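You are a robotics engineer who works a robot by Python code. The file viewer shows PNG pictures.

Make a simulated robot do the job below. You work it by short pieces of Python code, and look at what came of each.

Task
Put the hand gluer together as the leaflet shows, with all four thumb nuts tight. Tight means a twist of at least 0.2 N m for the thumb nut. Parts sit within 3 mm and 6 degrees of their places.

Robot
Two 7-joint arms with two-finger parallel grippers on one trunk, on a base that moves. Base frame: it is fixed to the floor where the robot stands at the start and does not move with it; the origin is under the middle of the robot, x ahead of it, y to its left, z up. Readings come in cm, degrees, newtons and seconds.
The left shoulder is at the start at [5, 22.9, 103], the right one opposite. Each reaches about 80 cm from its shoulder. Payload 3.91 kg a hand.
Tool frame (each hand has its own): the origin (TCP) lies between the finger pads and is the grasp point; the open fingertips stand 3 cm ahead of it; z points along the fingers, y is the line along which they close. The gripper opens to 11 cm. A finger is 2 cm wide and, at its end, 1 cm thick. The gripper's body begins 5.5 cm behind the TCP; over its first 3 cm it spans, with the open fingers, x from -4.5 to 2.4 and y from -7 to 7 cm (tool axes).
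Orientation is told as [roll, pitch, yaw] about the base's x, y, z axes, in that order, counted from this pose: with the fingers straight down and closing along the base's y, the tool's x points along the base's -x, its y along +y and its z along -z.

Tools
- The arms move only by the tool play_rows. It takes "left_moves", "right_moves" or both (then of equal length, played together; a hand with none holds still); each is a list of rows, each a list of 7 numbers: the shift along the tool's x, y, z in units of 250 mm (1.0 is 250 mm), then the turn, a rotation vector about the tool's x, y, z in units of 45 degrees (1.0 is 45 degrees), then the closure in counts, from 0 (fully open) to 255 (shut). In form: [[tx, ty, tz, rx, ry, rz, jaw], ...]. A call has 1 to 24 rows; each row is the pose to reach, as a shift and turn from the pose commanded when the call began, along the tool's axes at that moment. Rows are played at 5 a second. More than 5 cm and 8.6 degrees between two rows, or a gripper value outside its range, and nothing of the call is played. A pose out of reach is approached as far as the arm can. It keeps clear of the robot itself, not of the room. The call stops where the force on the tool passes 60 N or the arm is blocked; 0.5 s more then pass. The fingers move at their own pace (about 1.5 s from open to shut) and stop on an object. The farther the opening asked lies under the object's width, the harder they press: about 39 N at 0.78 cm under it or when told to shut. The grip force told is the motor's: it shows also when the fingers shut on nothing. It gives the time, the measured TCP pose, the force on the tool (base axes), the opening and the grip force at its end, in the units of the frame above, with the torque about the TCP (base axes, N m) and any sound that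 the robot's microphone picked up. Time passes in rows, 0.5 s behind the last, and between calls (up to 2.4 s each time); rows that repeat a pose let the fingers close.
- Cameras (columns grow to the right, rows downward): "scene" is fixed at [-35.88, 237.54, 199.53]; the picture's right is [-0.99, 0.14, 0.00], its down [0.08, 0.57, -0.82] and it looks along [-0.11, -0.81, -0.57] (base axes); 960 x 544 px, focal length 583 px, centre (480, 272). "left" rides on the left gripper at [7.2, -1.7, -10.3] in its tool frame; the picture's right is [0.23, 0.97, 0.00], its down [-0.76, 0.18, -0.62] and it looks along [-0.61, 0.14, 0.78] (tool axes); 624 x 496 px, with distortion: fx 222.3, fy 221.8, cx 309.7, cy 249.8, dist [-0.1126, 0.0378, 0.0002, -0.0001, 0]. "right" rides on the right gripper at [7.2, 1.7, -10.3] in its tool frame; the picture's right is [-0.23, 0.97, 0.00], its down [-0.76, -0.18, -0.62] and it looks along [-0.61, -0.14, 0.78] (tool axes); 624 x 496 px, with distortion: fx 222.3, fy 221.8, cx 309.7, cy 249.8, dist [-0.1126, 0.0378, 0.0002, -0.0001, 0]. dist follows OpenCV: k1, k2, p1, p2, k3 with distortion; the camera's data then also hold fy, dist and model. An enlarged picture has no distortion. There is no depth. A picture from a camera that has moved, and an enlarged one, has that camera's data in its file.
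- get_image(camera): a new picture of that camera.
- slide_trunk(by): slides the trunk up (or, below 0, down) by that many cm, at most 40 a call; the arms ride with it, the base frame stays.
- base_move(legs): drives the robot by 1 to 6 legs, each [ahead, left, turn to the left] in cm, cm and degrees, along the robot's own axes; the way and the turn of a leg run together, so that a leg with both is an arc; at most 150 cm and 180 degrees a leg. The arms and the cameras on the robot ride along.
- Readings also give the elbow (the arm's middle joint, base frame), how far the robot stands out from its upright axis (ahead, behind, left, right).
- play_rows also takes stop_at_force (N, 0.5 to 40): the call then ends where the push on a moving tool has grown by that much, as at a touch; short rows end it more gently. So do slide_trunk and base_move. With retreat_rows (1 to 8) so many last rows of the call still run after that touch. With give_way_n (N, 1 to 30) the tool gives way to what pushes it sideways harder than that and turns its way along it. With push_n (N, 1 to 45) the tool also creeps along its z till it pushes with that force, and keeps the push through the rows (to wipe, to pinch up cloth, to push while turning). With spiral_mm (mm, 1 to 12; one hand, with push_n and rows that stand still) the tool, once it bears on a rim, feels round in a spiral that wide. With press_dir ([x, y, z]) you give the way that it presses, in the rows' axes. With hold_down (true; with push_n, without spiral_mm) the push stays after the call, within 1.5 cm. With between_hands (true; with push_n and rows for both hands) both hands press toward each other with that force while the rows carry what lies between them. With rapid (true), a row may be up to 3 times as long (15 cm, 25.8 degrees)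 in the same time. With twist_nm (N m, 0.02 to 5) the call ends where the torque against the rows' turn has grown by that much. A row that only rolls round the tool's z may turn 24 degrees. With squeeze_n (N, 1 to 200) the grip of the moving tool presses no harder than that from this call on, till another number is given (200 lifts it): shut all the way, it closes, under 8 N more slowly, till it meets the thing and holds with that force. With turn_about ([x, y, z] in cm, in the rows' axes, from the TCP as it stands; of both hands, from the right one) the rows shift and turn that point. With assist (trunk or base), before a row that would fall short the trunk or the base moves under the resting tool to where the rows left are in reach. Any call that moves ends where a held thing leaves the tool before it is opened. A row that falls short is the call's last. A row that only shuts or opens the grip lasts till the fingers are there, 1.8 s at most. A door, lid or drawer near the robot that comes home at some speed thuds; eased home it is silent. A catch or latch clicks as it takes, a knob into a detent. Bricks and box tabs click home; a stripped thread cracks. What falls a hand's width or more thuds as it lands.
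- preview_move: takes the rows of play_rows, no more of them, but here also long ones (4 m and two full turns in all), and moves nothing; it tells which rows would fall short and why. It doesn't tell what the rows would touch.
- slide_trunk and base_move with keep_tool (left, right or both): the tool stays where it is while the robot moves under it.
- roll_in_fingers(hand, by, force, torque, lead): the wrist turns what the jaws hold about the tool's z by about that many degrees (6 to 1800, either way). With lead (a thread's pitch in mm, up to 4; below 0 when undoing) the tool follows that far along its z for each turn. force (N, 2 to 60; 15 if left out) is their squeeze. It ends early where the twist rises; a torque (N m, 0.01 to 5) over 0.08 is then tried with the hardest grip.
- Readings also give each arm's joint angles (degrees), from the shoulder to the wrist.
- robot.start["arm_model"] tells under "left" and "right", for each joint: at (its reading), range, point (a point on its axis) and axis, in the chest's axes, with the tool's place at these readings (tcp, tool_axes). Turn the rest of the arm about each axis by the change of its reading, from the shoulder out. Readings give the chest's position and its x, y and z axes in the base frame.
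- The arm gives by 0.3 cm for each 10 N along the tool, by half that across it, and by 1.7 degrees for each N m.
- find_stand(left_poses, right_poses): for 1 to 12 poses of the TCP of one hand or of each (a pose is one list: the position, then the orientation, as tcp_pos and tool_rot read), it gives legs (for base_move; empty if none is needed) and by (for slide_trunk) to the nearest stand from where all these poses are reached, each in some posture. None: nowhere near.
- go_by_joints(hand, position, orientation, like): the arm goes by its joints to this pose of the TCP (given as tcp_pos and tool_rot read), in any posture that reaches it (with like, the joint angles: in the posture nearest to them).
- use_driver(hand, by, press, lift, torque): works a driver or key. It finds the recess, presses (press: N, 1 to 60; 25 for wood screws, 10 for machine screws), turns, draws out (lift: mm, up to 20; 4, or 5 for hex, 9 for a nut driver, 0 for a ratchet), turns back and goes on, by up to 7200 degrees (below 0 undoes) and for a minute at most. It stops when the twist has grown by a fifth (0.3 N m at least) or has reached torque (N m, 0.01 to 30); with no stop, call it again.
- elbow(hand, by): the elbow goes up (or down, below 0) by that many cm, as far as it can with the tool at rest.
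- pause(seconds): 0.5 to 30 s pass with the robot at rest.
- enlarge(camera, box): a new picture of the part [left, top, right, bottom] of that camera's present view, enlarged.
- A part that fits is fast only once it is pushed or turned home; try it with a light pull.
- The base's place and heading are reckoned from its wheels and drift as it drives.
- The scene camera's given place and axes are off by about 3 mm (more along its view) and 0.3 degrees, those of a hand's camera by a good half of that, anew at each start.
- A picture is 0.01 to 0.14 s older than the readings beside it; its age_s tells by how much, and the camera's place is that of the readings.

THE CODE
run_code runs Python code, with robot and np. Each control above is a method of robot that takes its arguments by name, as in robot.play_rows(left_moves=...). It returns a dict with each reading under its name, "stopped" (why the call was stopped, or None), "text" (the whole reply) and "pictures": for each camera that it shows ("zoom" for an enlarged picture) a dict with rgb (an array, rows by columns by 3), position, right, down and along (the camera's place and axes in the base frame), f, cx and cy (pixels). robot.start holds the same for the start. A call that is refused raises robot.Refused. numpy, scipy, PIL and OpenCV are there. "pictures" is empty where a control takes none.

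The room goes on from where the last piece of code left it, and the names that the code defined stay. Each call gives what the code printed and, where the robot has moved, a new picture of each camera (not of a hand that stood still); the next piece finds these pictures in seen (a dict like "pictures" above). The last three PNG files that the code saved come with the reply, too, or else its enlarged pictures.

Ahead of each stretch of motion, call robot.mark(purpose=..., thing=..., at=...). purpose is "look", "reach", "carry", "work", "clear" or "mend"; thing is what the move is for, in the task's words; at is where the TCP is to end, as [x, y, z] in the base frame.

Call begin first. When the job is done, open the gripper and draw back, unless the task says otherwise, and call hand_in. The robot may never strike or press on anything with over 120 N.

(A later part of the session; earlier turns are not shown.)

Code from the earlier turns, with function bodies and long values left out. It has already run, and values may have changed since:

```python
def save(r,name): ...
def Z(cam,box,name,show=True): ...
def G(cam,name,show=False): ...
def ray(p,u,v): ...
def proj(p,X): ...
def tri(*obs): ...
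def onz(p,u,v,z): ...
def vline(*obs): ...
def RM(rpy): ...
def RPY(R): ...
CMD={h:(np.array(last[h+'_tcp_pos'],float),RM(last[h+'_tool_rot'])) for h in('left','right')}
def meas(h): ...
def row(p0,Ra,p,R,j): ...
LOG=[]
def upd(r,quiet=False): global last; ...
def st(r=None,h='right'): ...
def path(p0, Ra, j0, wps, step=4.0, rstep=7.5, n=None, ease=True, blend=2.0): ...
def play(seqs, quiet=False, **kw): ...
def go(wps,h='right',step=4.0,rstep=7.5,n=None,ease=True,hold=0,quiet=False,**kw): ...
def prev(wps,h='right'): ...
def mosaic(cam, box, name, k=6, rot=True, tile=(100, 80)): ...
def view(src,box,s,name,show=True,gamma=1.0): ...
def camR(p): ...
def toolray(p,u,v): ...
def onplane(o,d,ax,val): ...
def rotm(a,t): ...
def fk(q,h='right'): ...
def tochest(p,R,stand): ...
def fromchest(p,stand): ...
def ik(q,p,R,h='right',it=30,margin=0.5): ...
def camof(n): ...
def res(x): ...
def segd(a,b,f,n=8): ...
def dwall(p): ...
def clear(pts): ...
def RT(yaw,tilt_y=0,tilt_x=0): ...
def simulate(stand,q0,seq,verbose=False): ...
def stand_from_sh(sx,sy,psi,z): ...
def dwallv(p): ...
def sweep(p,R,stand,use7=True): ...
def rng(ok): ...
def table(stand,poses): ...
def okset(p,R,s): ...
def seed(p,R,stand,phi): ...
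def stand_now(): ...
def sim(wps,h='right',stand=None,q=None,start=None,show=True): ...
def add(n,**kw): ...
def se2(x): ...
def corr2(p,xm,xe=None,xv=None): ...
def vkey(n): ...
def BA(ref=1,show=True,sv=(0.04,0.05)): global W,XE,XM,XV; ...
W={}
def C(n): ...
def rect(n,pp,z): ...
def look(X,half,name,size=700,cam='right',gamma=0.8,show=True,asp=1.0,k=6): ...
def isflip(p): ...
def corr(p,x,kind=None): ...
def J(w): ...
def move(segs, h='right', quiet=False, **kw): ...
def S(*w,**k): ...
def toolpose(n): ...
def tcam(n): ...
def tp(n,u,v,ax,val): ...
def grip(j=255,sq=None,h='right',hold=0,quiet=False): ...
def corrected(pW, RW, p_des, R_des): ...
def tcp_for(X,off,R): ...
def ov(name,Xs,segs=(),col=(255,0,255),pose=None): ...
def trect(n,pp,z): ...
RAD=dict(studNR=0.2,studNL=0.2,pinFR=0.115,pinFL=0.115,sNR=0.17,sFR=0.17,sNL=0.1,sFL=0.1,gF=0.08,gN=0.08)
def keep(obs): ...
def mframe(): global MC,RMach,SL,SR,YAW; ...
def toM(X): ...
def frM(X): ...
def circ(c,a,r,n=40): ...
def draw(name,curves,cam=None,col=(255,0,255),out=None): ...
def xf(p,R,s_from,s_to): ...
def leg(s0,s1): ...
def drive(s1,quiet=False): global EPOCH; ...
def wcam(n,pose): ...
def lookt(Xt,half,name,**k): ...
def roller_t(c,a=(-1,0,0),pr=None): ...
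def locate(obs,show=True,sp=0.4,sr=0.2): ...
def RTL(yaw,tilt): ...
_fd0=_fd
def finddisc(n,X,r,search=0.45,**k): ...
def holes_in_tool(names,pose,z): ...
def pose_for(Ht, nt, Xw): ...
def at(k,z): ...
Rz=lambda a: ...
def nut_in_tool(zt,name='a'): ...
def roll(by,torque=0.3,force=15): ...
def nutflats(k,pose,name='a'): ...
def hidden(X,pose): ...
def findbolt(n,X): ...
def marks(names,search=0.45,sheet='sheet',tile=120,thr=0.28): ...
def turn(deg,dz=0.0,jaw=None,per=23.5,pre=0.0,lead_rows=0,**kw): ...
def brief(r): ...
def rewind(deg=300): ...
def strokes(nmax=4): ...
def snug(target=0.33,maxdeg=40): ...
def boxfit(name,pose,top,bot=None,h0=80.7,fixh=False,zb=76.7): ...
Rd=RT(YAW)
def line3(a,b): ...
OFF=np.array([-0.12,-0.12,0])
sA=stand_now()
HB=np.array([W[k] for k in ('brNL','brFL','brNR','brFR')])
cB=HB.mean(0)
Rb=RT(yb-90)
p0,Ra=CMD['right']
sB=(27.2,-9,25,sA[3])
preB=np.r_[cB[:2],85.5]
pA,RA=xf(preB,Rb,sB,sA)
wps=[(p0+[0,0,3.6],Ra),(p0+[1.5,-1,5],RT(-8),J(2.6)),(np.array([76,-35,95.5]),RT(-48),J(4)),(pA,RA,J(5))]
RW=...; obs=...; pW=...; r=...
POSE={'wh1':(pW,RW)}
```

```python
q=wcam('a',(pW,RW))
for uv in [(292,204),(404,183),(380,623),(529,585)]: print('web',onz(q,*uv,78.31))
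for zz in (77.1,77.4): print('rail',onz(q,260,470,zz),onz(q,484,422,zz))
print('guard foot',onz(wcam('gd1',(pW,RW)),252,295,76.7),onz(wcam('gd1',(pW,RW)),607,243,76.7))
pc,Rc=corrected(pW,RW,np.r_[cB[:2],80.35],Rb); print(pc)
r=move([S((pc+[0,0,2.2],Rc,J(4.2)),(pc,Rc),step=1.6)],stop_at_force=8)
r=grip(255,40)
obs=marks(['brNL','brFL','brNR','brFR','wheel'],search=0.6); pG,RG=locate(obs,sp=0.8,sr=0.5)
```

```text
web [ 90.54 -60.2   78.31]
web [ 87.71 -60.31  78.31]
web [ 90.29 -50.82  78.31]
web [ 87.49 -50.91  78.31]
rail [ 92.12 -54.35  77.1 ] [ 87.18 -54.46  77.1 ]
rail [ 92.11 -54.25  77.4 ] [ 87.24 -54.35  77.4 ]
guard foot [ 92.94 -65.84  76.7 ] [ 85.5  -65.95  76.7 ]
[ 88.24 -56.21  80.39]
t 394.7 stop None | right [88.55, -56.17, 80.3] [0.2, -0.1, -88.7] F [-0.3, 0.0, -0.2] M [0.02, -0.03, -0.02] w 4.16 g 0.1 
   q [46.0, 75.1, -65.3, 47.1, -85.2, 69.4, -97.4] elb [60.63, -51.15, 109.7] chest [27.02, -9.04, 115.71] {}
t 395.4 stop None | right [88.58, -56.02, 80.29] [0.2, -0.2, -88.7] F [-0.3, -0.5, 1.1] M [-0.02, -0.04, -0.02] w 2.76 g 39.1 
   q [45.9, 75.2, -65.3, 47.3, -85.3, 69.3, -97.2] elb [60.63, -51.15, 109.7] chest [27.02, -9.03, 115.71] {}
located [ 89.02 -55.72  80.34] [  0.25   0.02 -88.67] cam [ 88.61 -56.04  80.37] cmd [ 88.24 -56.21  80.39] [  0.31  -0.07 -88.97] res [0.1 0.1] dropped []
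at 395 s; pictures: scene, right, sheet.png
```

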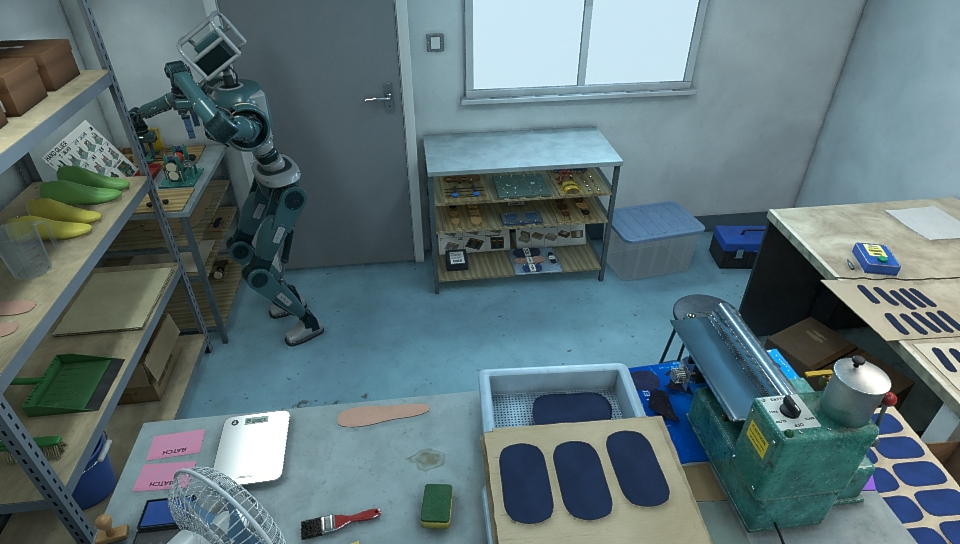

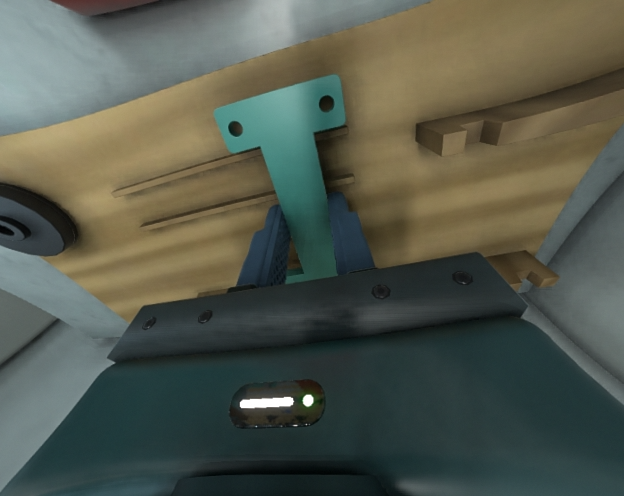

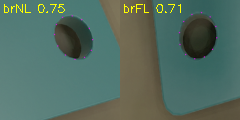

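```python
HBt=(RG.T@(HB-pG).T).T; print(HBt)
p0,Ra=CMD['right']
studs=np.array([W[k] for k in ('studNL','pinFL','studNR','pinFR')]); print(studs)
def fitpose(Ht,Xw):
    a=Ht-Ht.mean(0); b=Xw-Xw.mean(0); U,s_,Vt=np.linalg.svd(b.T@a); D=np.diag([1,1,np.linalg.det(U@Vt)]); R=U@D@Vt
    return Xw.mean(0)-R@Ht.mean(0),R
def studs_at(z): return np.c_[studs[:,:2],np.full(4,z)]
pd,Rd_=fitpose(HBt,studs_at(92.6)); print(pd,RPY(Rd_))
robot.mark(purpose="carry",thing="teal bridge",at=list(pd-[0,0,2.4]))
r=move([S((p0+[0,0,5.5],Ra),step=2.5)])
r=drive((27.9,4.5,19.5,116))
if not r['stopped']:
    p0,Ra=CMD['right']; tg=pd+OFF
    wps=[(p0+[-4,2,7],Ra),(np.r_[tg[:2]+[5,-5],97.0],Rd_),(tg+[0,0,1.5],Rd_),(tg,Rd_)]
    sim(wps)
    r=move([S(*wps,step=3.4)])
    obs=marks(['studNL','studNR','pinFR','pinFL','boltNL','boltFL','boltNR','nut1','nut2','sNL','gN','gF']); pW,RW=locate(obs,sp=0.8,sr=0.5)
```

```text
[[ 5.94 -2.33  2.02]
 [ 5.94  2.28  2.05]
 [-5.69 -2.3   2.  ]
 [-5.68  2.31  2.03]]
[[ 65.57 -26.33  90.94]
 [ 70.17 -26.41  90.44]
 [ 65.35 -37.92  90.91]
 [ 69.94 -38.01  90.42]]
[ 67.75 -32.3   94.62] [  0.34   0.08 -91.27]
t 396.6 stop None | right [88.51, -56.14, 85.75] [0.2, 0.0, -88.5] F [0.0, -0.2, -2.0] M [-0.02, -0.01, 0.0] w 2.75 g 39.1 
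   q [50.0, 80.4, -63.5, 54.1, -87.5, 75.7, -94.3] elb [59.58, -52.16, 111.96] chest [27.03, -9.04, 115.71] {}
t 398.6 stop None | right [84.47, -48.32, 85.84] [0.2, -0.2, -94.3] F [0.6, -0.5, -1.2] M [0.02, 0.0, 0.0] w 2.75 g 39.5 
   q [50.1, 80.4, -63.5, 54.0, -87.5, 75.7, -94.4] elb [56.01, -41.86, 112.02] chest [28.0, 4.61, 115.7] {}
base [ 28.     4.61  19.49 115.7 ] [28.3, 4.16, 19.7]
  sim clear   5.8 err  0.0 [ 50.  95. -62.  76. -84.  79. -85.] [ 51. -45. 117.]
  sim clear   4.3 err  0.0 [ 52. 110. -62. 108. -81.  78. -69.] [ 44. -45. 122.]
  sim clear   4.4 err  0.0 [ 52. 116. -65. 124. -83.  73. -58.] [ 42. -45. 124.]
  sim clear   4.5 err  0.0 [ 51. 115. -67. 124. -84.  70. -58.] [ 42. -45. 123.]
t 401.0 stop None | right [67.86, -32.53, 94.57] [0.2, 0.1, -91.1] F [0.2, -0.7, -1.3] M [-0.03, 0.01, -0.04] w 2.75 g 38.9 
   q [49.7, 114.7, -65.9, 123.5, -83.8, 70.0, -58.3] elb [42.62, -45.38, 123.26] chest [28.0, 4.6, 115.5] {}
located [ 68.05 -32.34  94.5 ] [  0.18   0.3  -90.98] cam [ 67.9  -32.46  94.41] cmd [ 67.63 -32.42  94.62] [  0.34   0.08 -91.27] res [0.4 0.5 0.5 1.9 0.3] dropped ['studNR', 'pinFL']
at 401 s; pictures: scene, right, left, sheet.png
```

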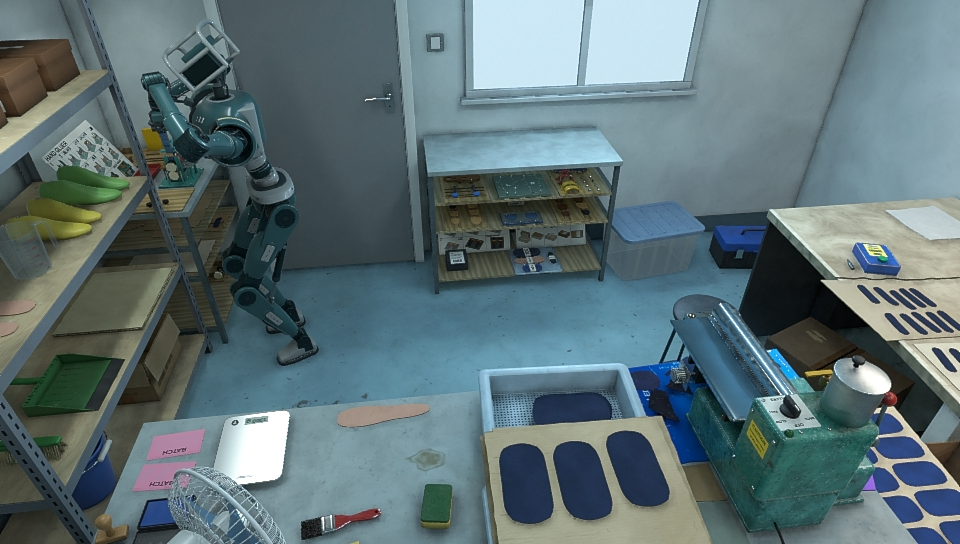

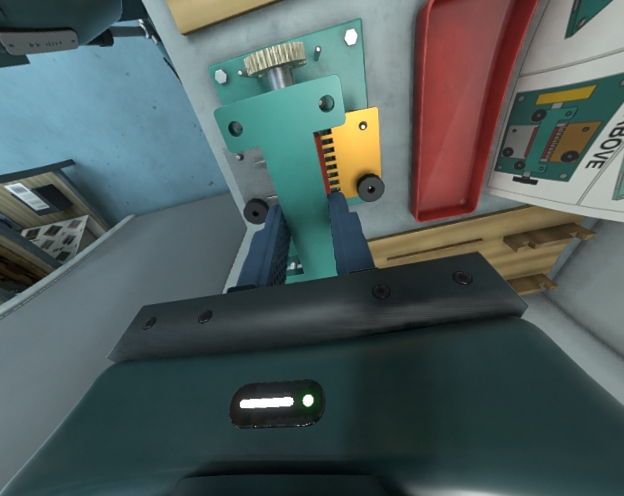

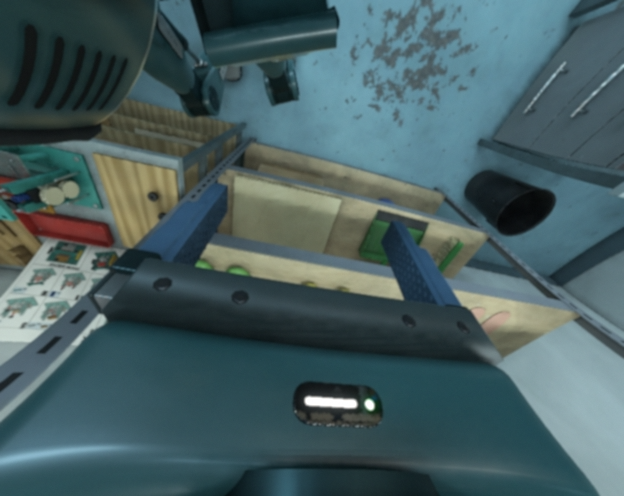

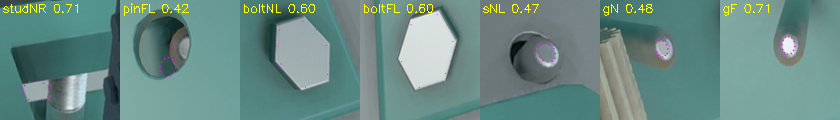

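```python
obs=marks(['boltNL','boltFL','sNL','sFL','gN','gF']); pW,RW=locate(obs,sp=0.8,sr=0.5)
lookt([5.9,0,2.0],3.6,'a',size=900,asp=1.0,gamma=0.7); lookt([-4.5,-1.3,2.8],2.0,'b',size=600,gamma=0.7)
Ht2=[]
for i in (0,1):
    s,c,ring,k=_fd0('a',HBt[i],RAD['brNL'],0.3,cam=tcam('a'),rs=(1.0,),interior=False); X=onplane(*ray(tcam('a'),*c),2,HBt[i][2]); print(X,s); Ht2.append(X)
St=(RW.T@(studs-pW).T).T; print(St)
for n in 'ab': draw(n,[circ(x,[0,0,1],0.33) for x in HBt]+[circ(x,[0,0,1],0.2) for x in St]+[circ(x+[0,0,1.5],[0,0,1],0.3) for x in St],tcam(n))
```

```text
located [ 68.06 -32.33  94.49] [  0.17   0.29 -90.95] cam [ 67.9  -32.46  94.41] cmd [ 67.63 -32.42  94.62] [  0.34   0.08 -91.27] res [0.3 0.7 0.3 0.5 2.  0.1] dropped []
[ 5.95 -2.33  2.02] 0.5543484
[5.95 2.3  2.05] 0.5783252
[[ 5.94 -2.59  3.58]
 [ 5.94  2.    4.09]
 [-5.64 -2.63  3.54]
 [-5.67  1.96  4.05]]
at 401 s; pictures: sheet.png, a.png, b.png
```

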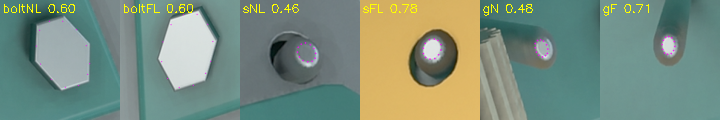

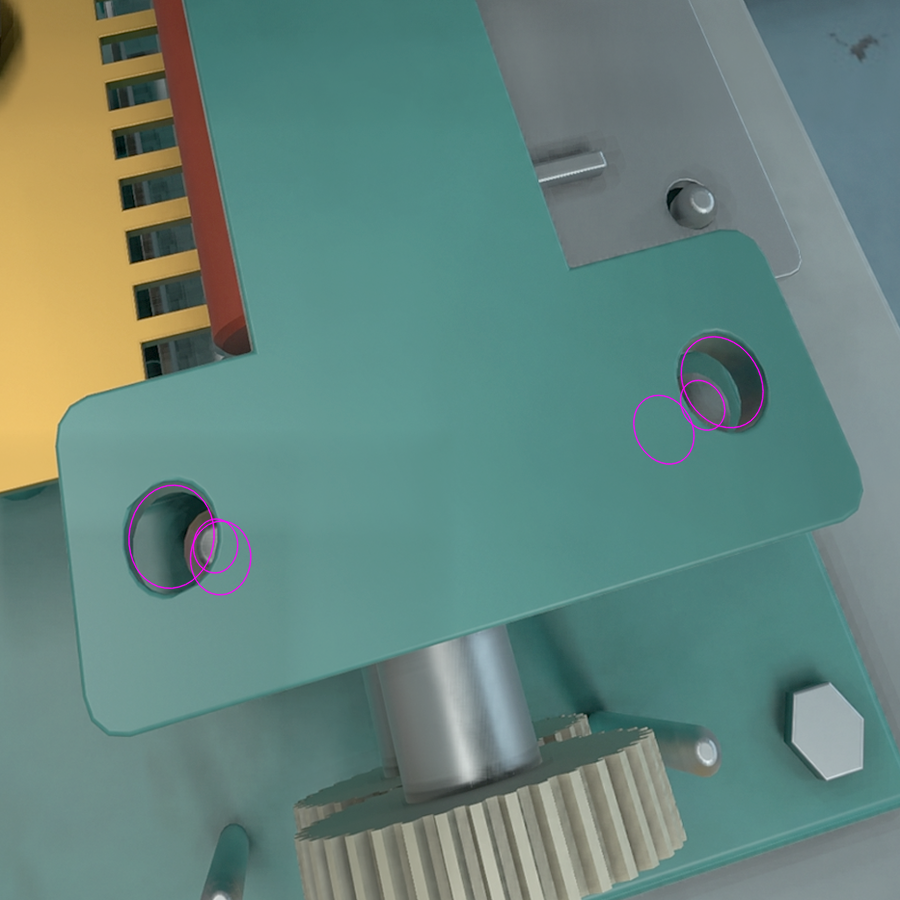

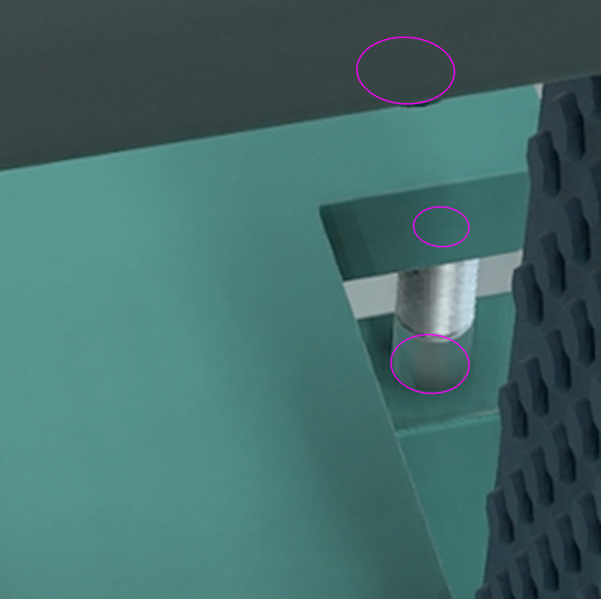

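```python
pd,Rd_=fitpose(HBt,studs_at(92.1))
pc,Rc=corrected(pW,RW,pd,Rd_); print(pd,pc,RPY(Rc))
r=move([S((pc,Rc),n=1,hold=2)],quiet=True); brief(r)
obs=marks(['boltNL','boltFL','sNL','sFL','gN','gF']); pW,RW=locate(obs,sp=0.8,sr=0.5)
St=(RW.T@(studs-pW).T).T; e=(St-HBt)[:,:2]; print(e)
if np.abs(e).max()<0.09:
    r=move([S((pc+[0,0,-2.15],),step=0.22,ease=False)],stop_at_force=6)
lookt([5.9,0,2.0],3.6,'a',size=700,asp=1.0,gamma=0.7)
```

```text
[ 67.75 -32.3   94.12] [ 67.32 -32.38  94.25] [  0.52  -0.13 -91.6 ]
t 401.7 z 94.11 yaw -91.1 q7 -58.0 F [-0.1, 0.1, -0.7] M [-0.01, -0.01, 0.0] w 2.75 g 39.0 
located [ 67.73 -32.31  94.19] [  0.24   0.2  -90.96] cam [ 67.7  -32.45  94.11] cmd [ 67.32 -32.38  94.25] [  0.52  -0.13 -91.6 ] res [0.4 0.6 0.4 0.2 1.8 0.1] dropped []
[[-0.01  0.06]
 [-0.02  0.04]
 [ 0.03 -0.01]
 [-0.   -0.03]]
t 404.0 stop None | right [67.52, -32.49, 92.14] [0.2, -0.1, -91.2] F [0.6, -0.7, 4.1] M [-0.09, 0.16, -0.02] w 2.75 g 38.8 
   q [47.9, 113.4, -68.9, 123.6, -87.1, 66.0, -56.7] elb [43.5, -44.99, 123.24] chest [27.97, 4.62, 115.51] {}
at 404 s; pictures: scene, right, sheet.png, a.png
```

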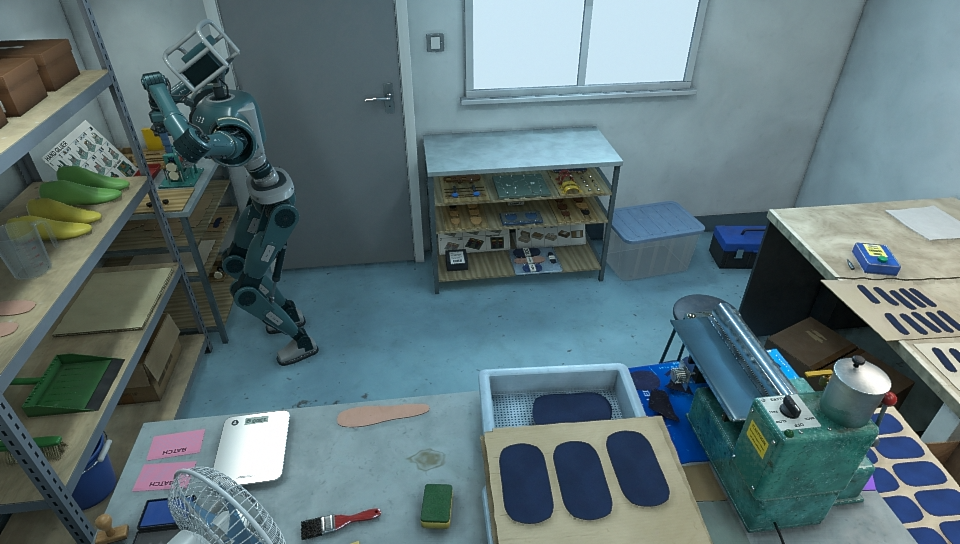

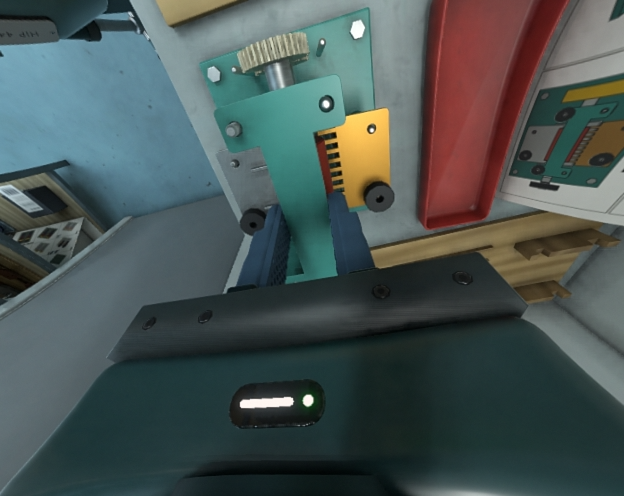

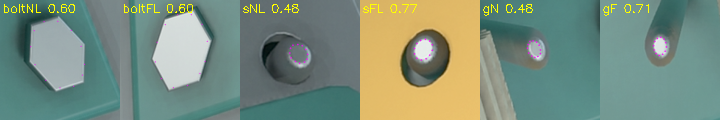

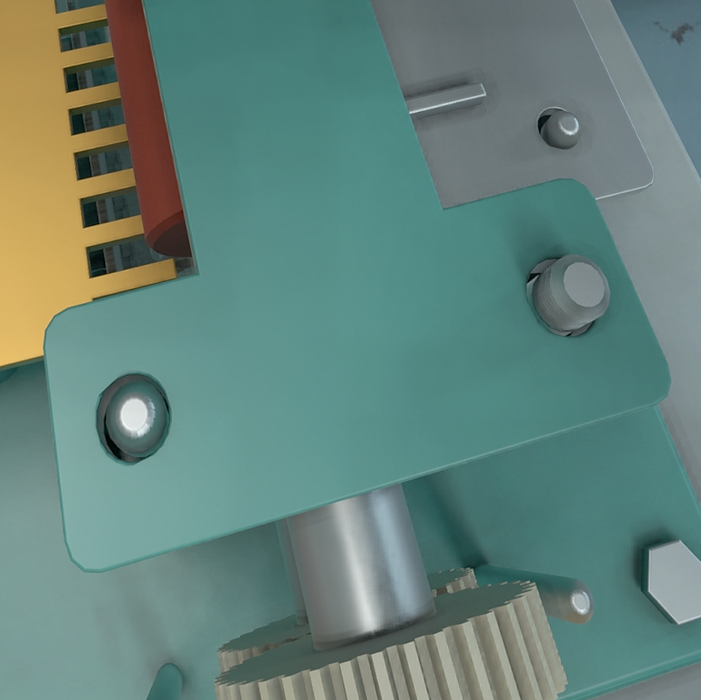

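```python
p0,Ra=CMD['right']
robot.mark(purpose="clear",thing="teal bridge",at=list(p0+[0,0,4]))
r=move([S((p0+[0,0,0.08],Ra,J(3.9)),n=1,hold=1)],quiet=True); brief(r)
tg=np.r_[W['nut1'][:2],83.3]+[-0.1,-0.15,0]
robot.mark(purpose="reach",thing="thumb nut",at=list(tg-[0,0,2.8]))
wps=[(p0+[0,0,3.6],Ra),(p0+[0,4,4.6],RT(-72),J(4.0)),(np.r_[67.5,-17,95.5],RT(-30)),(np.r_[tg[:2]+[0,-2.5],89],RT(-3)),(tg+[0,0,2],Rd),(tg,Rd,J(4.0))]
sim([w[:2] for w in wps])
r=move([S(*wps,step=3.6,rstep=8.2)])
obs=marks(['nut1','nut2','gN','gF','boltNL','boltFL']); pW,RW=locate(obs)
```

```text
t 405.2 z 92.05 yaw -91.2 q7 -56.6 F [0.6, -0.1, 0.9] M [-0.01, -0.02, -0.01] w 3.9 g 0.2 
  sim clear   4.6 err  0.0 [ 50. 116. -64. 125. -83.  71. -58.] [ 42. -45. 124.]
  sim clear   4.4 err  0.0 [ 50. 112. -59. 129. -83.  76. -69.] [ 44. -45. 123.]
  sim clear   4.4 err  0.0 [ 50.  88. -51. 135. -92.  90. -84.] [ 53. -44. 115.]
  sim clear   7.0 err  0.0 [  48.   63.  -59.  130. -109.   96.  -96.] [ 61. -36. 106.]
  sim clear   4.5 err  0.0 [  46.   56.  -64.  126. -115.   94.  -96.] [ 62. -34. 103.]
  sim clear   4.5 err  0.0 [  44.   56.  -65.  125. -118.   91.  -97.] [ 61. -34. 103.]
t 408.7 stop None | right [67.34, -4.69, 83.25] [-0.1, 0.2, -0.9] F [0.9, -0.1, 0.2] M [-0.01, 0.01, -0.01] w 3.9 g 0.1 
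   q [44.1, 56.2, -65.5, 124.3, -118.1, 91.0, -97.2] elb [61.59, -34.19, 102.79] chest [28.05, 4.61, 115.53] {}
located [67.44 -4.59 83.25] [-0.06  0.37 -0.76] cam [67.38 -4.8  83.32] cmd [67.34 -4.54 83.3 ] [ 0.    0.   -1.12] res [0.2 0.3 1.2 0.7 0.2] dropped []
at 409 s; pictures: scene, right, sheet.png
```

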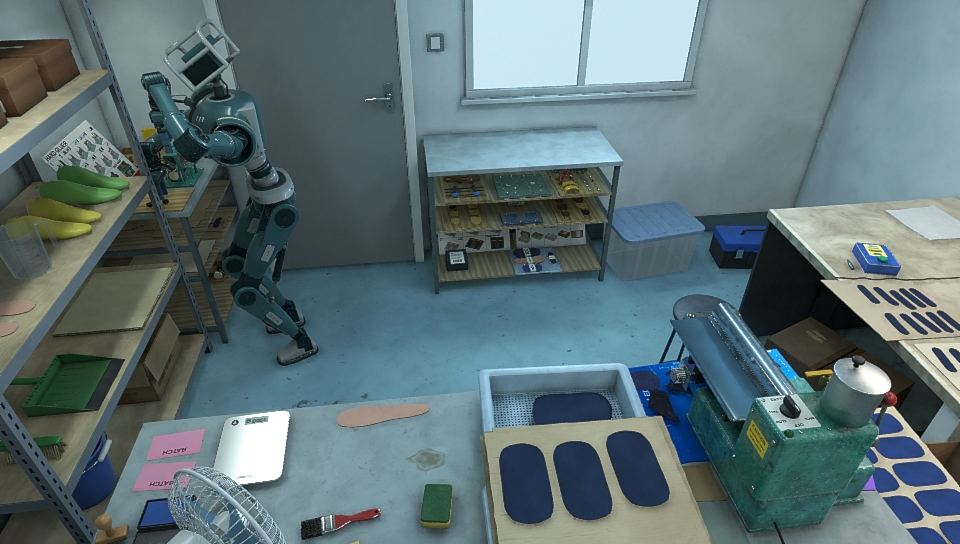

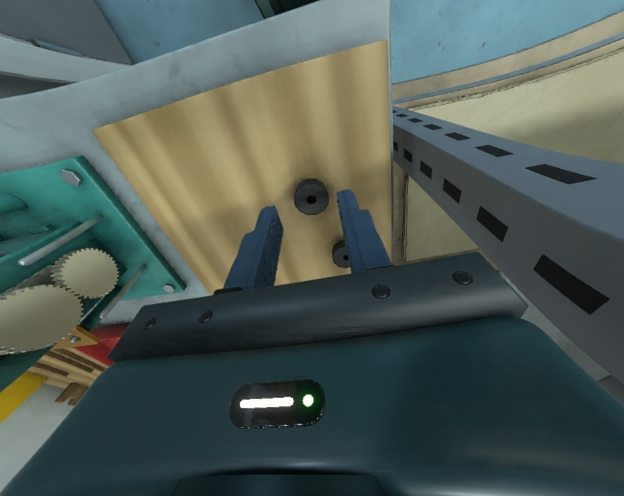

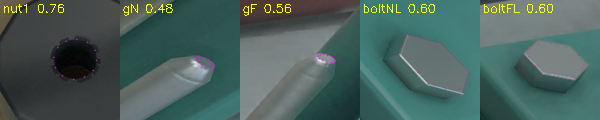

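```python
o=[x for x in obs if x[1]=='nut1'][0]; Xs=onz(wcam(o[0],(pW,RW)),o[2],o[3],W['nut1'][2]); print(Xs)
pc,Rc=corrected(pW,RW,np.r_[Xs[:2],80.55],Rd); pc=pc+[-0.05,-0.05,0]
r=move([S((pc+[0,0,1.2],Rc),n=2,ease=False),S((pc,),n=1,hold=0)],stop_at_force=8)
r=grip(255,40)
NT=nut_in_tool(2.0,'b'); offN=np.array([NT[0],NT[1],3.83])
if 2.3<r['right_width']<2.7:
    p0,Ra=CMD['right']
    tg=tcp_for(at('studNR',91.6),offN,Rd)+[-0.15,-0.25,0]
    robot.mark(purpose="carry",thing="thumb nut onto the right bridge stud",at=list(tg-[0,0,1.1]))
    wps=[(p0+[0,0,4],Ra),(np.r_[p0[:2]+[-0.5,-4],91],Rd),(np.r_[p0[:2]+[-1,-13],97.5],Rd),(np.r_[tg[:2]+[0,2.5],97.5],Rd),(tg+[0,0,1.0],Rd),(tg,Rd)]
    sim(wps)
    r=move([S(*wps,step=3.8)])
    obs=marks(['studNL','studNR','pinFR','pinFL','boltNR','boltNL','wheel','sNL']); pW,RW=locate(obs)
    lookt([0,0,3.6],2.4,'a',size=560,gamma=0.6)
```

```text
[67.44 -4.39 78.54]
t 410.2 stop None | right [67.28, -4.56, 80.28] [-0.1, -0.4, -1.4] F [0.5, 0.3, 0.8] M [0.01, 0.02, 0.01] w 3.9 g 0.0 
   q [41.6, 55.1, -67.6, 121.9, -122.4, 87.7, -97.1] elb [61.11, -33.77, 101.6] chest [28.05, 4.6, 115.53] {}
t 410.9 stop None | right [67.27, -4.56, 80.28] [-0.1, -0.4, -1.4] F [0.6, -0.1, 0.3] M [0.01, 0.0, 0.0] w 2.3 g 38.9 
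   q [41.5, 55.1, -67.6, 121.9, -122.4, 87.7, -97.1] elb [61.11, -33.77, 101.6] chest [28.05, 4.6, 115.53] {}
nut in tool [-0.1  -0.02  2.  ] 0.71
at 411 s; pictures: scene, right, b.png
```

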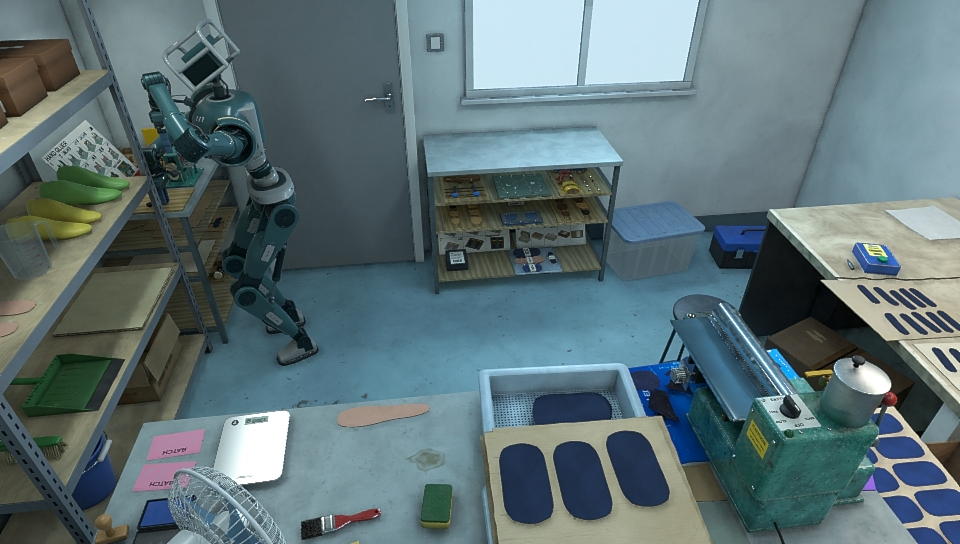

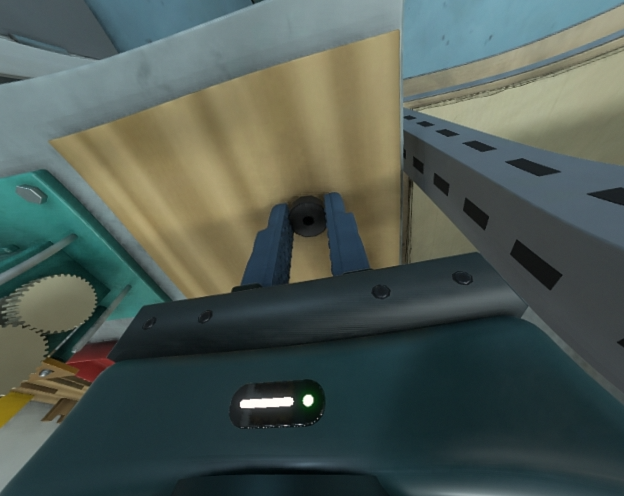

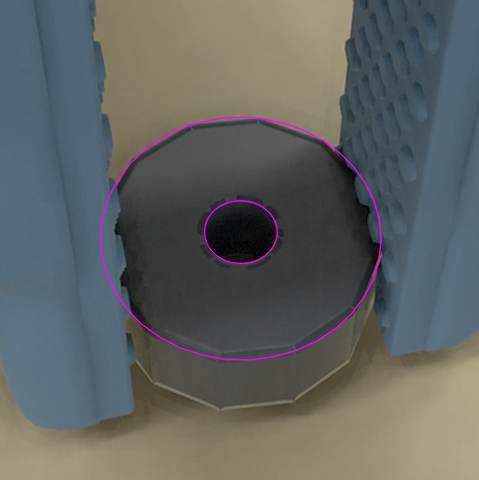

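```python
import re
ws=[(re.search(r'time: ([\d.]+)',t).group(1),re.search(r'right_width: ([\d.]+)',t).group(1),re.search(r'right_grip_force: ([\d.]+)',t).group(1)) for t in LOG if t and 'right_width' in t]
print([w for w in ws if 2.15<float(w[1])<2.7 and float(w[2])>10][:60])
obs=marks(['gN','gF','boltNL','boltFL']); pG,RG=locate(obs)
zt=pG[2]-78.56; print(zt); NT=nut_in_tool(zt,'b'); offN=np.array([NT[0],NT[1],pG[2]-76.7]); print(offN)
```

```text
[('105.3', '2.51', '17.8'), ('108.1', '2.51', '17.7'), ('110.6', '2.51', '18.1'), ('217.2', '2.52', '17.1'), ('220.3', '2.52', '17.3'), ('223.3', '2.52', '16.9'), ('225.7', '2.52', '16.8'), ('228.8', '2.52', '17.1'), ('233.3', '2.4', '17.4'), ('236.8', '2.34', '18.0'), ('241.1', '2.5', '17.2'), ('244.2', '2.49', '17.0'), ('249.0', '2.5', '18.4'), ('252.1', '2.49', '18.6'), ('256.9', '2.34', '18.0'), ('263.0', '2.29', '37.8'), ('267.1', '2.29', '39.1'), ('269.8', '2.29', '39.1'), ('274.1', '2.29', '39.3'), ('275.0', '2.29', '38.5'), ('279.3', '2.43', '39.3'), ('280.0', '2.43', '38.9'), ('281.5', '2.33', '38.9'), ('282.8', '2.31', '39.4'), ('284.2', '2.31', '39.3'), ('285.3', '2.31', '38.8'), ('287.0', '2.31', '39.3'), ('288.2', '2.31', '39.3'), ('289.5', '2.31', '39.2'), ('410.9', '2.3', '38.9')]
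Traceback (most recent call last):
  File "code148", line 4, in <module>
    obs=marks(['gN','gF','boltNL','boltFL']); pG,RG=locate(obs)
                                                    ~~~~~~^^^^^
  File "code63", line 3, in locate
    obs=list(obs); p0,Ra=toolpose(obs[0][0]); dropped=[]
                                  ~~~^^^
IndexError: list index out of range
at 411 s; pictures: 1504_zoom.png
```

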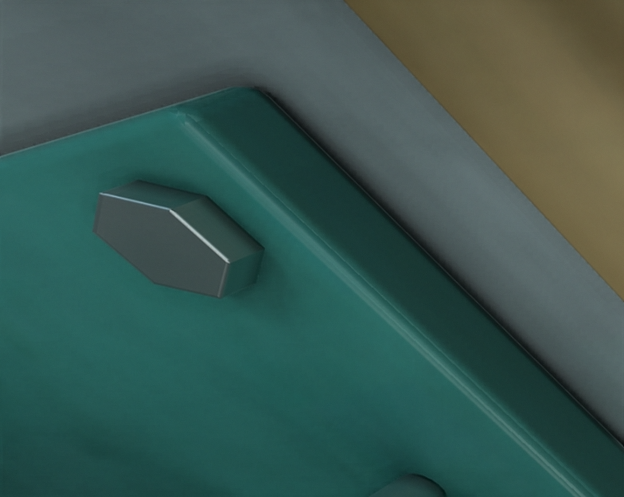

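```python
NT=nut_in_tool(1.74,'b'); offN=np.array([NT[0],NT[1],3.6])
p0,Ra=CMD['right']
tg=tcp_for(at('studNR',91.6),offN,Rd)+[-0.15,-0.25,0]
robot.mark(purpose="carry",thing="thumb nut onto the right bridge stud",at=list(tg-[0,0,1.1]))
wps=[(p0+[0,0,4],Ra),(np.r_[p0[:2]+[-0.5,-4],91],Rd),(np.r_[p0[:2]+[-1,-13],97.3],Rd),(np.r_[tg[:2]+[0,2.5],97.3],Rd),(tg+[0,0,1.0],Rd),(tg,Rd)]
sim(wps)
r=move([S(*wps,step=3.8)])
obs=marks(['studNL','studNR','pinFR','pinFL','boltNR','boltNL','wheel','sNL']); pW,RW=locate(obs)
lookt([0,0,3.6],2.4,'a',size=560,gamma=0.6)
```

```text
nut in tool [0.05 0.02 1.74] 0.72
  sim clear   4.4 err  0.0 [  45.   56.  -65.  126. -117.   93.  -95.] [ 62. -34. 103.]
  sim clear   6.4 err  0.0 [  50.   66.  -58.  133. -105.   96.  -98.] [ 60. -38. 107.]
  sim clear   7.0 err  0.0 [  51.   91.  -50.  137.  -88.   91. -113.] [ 52. -44. 116.]
  sim clear   4.4 err  0.0 [  52.  124.  -67.  124.  -78.   71. -157.] [ 38. -45. 126.]
  sim clear   5.3 err  0.0 [  52.  124.  -71.  120.  -78.   68. -162.] [ 38. -44. 126.]
  sim clear   5.2 err  0.0 [  52.  124.  -72.  120.  -79.   67. -161.] [ 38. -45. 126.]
t 414.0 stop None | right [65.56, -38.32, 95.14] [0.1, 0.0, -0.8] F [0.6, 0.5, 0.0] M [-0.04, 0.01, 0.0] w 2.3 g 39.0 
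   q [53.2, 123.0, -72.7, 119.8, -79.9, 68.1, -161.8] elb [38.14, -44.86, 124.95] chest [28.02, 4.7, 115.49] {}
located [ 65.68 -38.16  95.19] [-0.06  0.11 -0.85] cam [ 65.49 -38.29  95.19] cmd [ 65.24 -38.18  95.2 ] [ 0.    0.   -1.12] res [0.4 1.8 0.6 0.2 0.4 0.5 0.4 1.2] dropped []
at 414 s; pictures: scene, right, b.png, sheet.png, a.png
```

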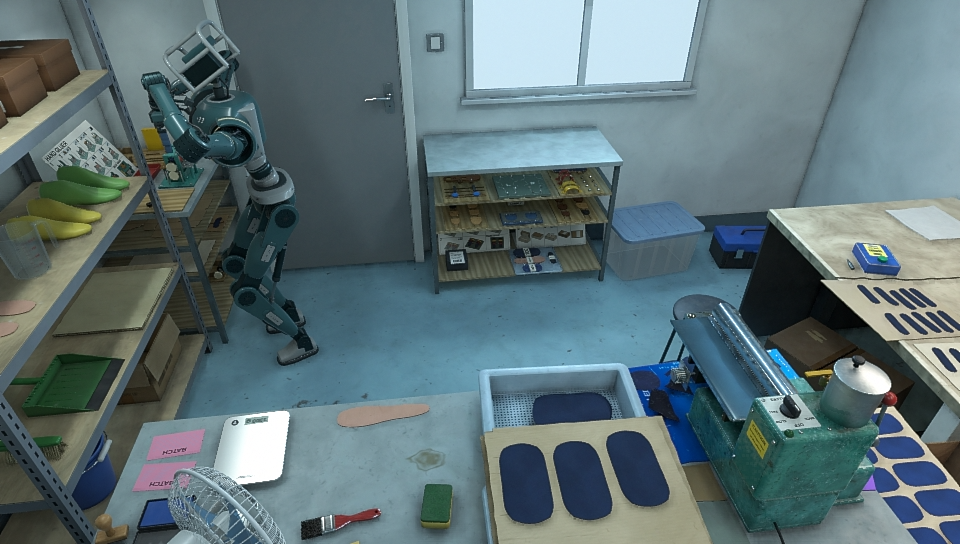

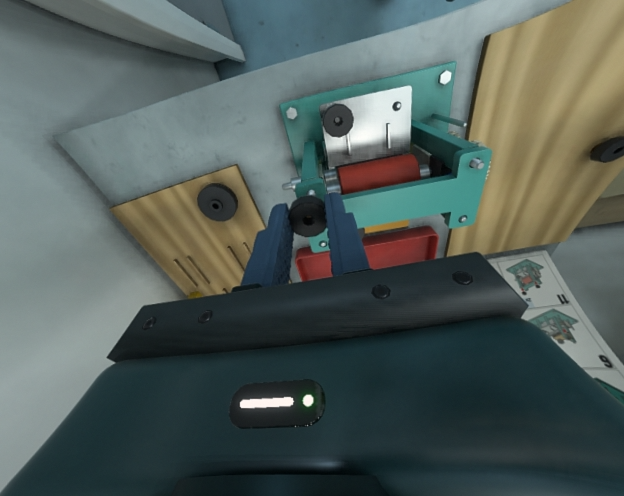

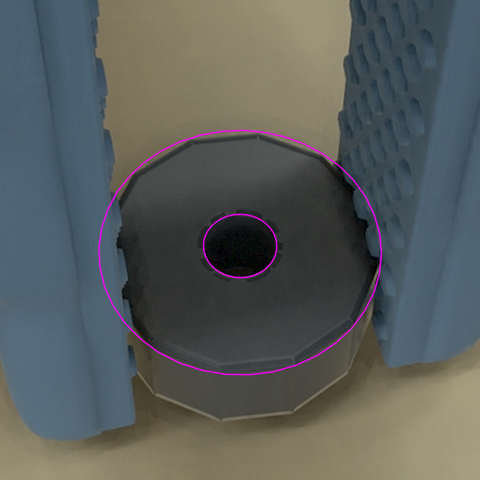

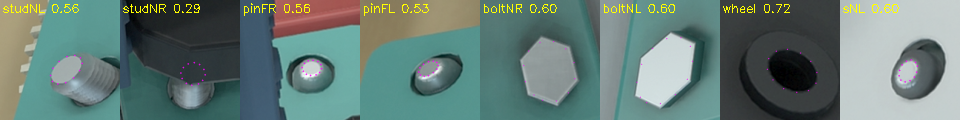

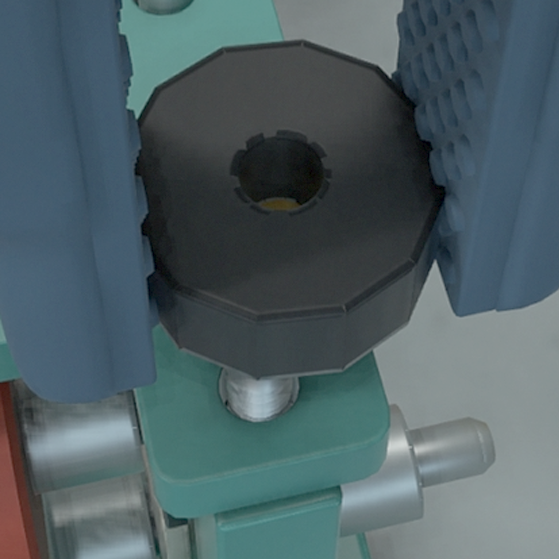

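```python
look(W['nut2']-[0,0,0.8],2.5,'b',size=500,gamma=0.6); look(frM([-5.8,-2.7,84.3]),2.2,'c',size=500,gamma=0.6)
look(W['wheel']-[0,0,0.8],4,'wh2',size=640,gamma=0.55); POSE['wh2']=(pW,RW)
```

```text
at 414 s; pictures: b.png, c.png, wh2.png
```

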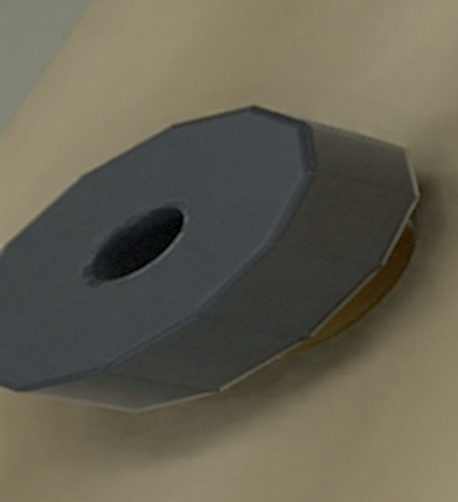

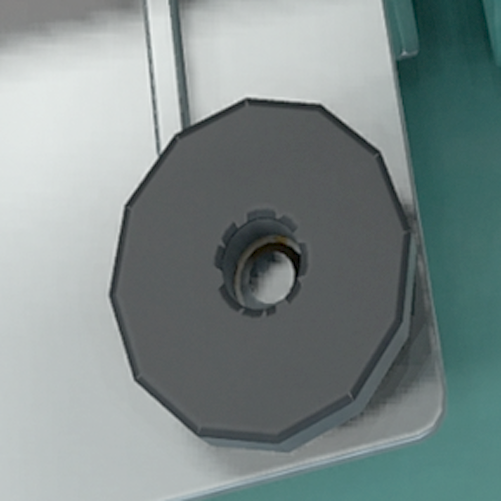

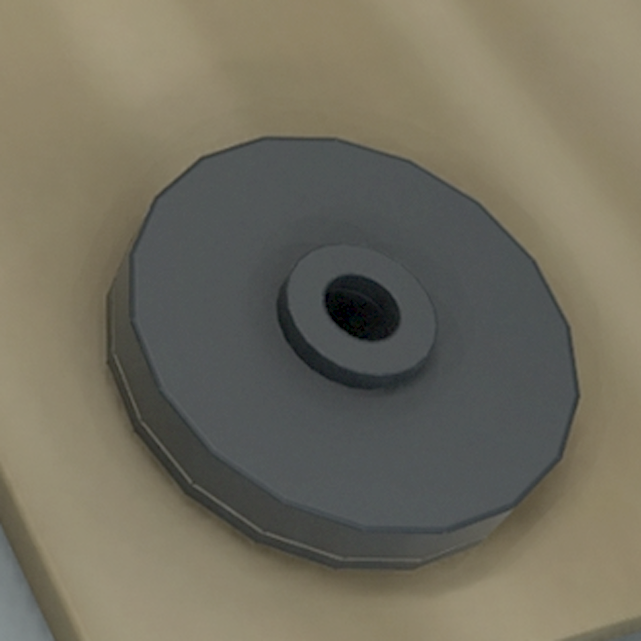

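```python
obs2=[o for o in obs if o[1]!='studNR']; pW,RW=locate(obs2)
pc,Rc=corrected(pW,RW,tcp_for(at('studNR',91.2),offN*[0.6,0.6,1],Rd),Rd); print(pc)
r=move([S((pc,Rc),n=1,hold=2)],quiet=True); brief(r)
obs=marks(['studNL','pinFR','pinFL','boltNR','boltNL','wheel','sNL']); pW,RW=locate(obs)
e=W['studNR'][:2]-(pW+RW@(offN*[0.6,0.6,1]))[:2]; print('err',e)
pc=pc+np.r_[e,0]*0.8
r=move([S((pc+[0,0,-0.1],Rc),n=1),S((pc+[0,0,-1.05],),step=0.15,ease=False)],stop_at_force=4)
obs=marks(['studNL','pinFR','pinFL','boltNR','boltNL','wheel','sNL']); pW,RW=locate(obs); print('nut bottom',pW+RW@offN,W['studNR'])
lookt([0,0,3.6],2.4,'a',size=560,gamma=0.6)
```

```text
located [ 65.66 -38.17  95.19] [-0.04  0.07 -0.87] cam [ 65.49 -38.29  95.19] cmd [ 65.24 -38.18  95.2 ] [ 0.    0.   -1.12] res [0.2 0.3 0.2 0.5 0.4 0.5 1. ] dropped []
[ 64.96 -37.94  94.81]
t 414.7 z 94.65 yaw -0.8 q7 -161.2 F [-0.1, -0.2, -0.4] M [0.0, 0.0, -0.02] w 2.3 g 38.7 
located [ 65.4  -37.95  94.72] [-0.03  0.13 -0.82] cam [ 65.3  -38.01  94.65] cmd [ 64.96 -37.94  94.81] [ 0.04 -0.07 -1.37] res [0.1 0.5 0.3 0.1 0.4 0.8 0.7] dropped []
err [-0.01  0.03]
t 416.2 stop stopped in row 5 (right hand): the force on the tool changed by as much as was asked; the commanded pose now lies on the row's line, as far along as the tool got | right [65.28, -37.96, 94.54] [0.1, 0.1, -0.8] F [0.1, 0.8, 0.0] M [-0.01, 0.04, -0.03] w 2.3 g 39.0 
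   q [52.8, 122.8, -73.7, 120.5, -80.7, 66.9, -161.0] elb [38.58, -44.83, 125.18] chest [28.02, 4.7, 115.49] {}
located [ 65.37 -37.9   94.51] [-0.04  0.08 -0.86] cam [ 65.27 -38.12  94.52] cmd [ 65.28 -37.96  94.54] [ 0.1  0.1 -0.8] res [0.4 0.6 0.3 0.3 0.2 1.  0.7] dropped []
nut bottom [ 65.32 -37.88  90.91] [ 65.35 -37.92  90.91]
at 416 s; pictures: scene, right, sheet.png, a.png
```

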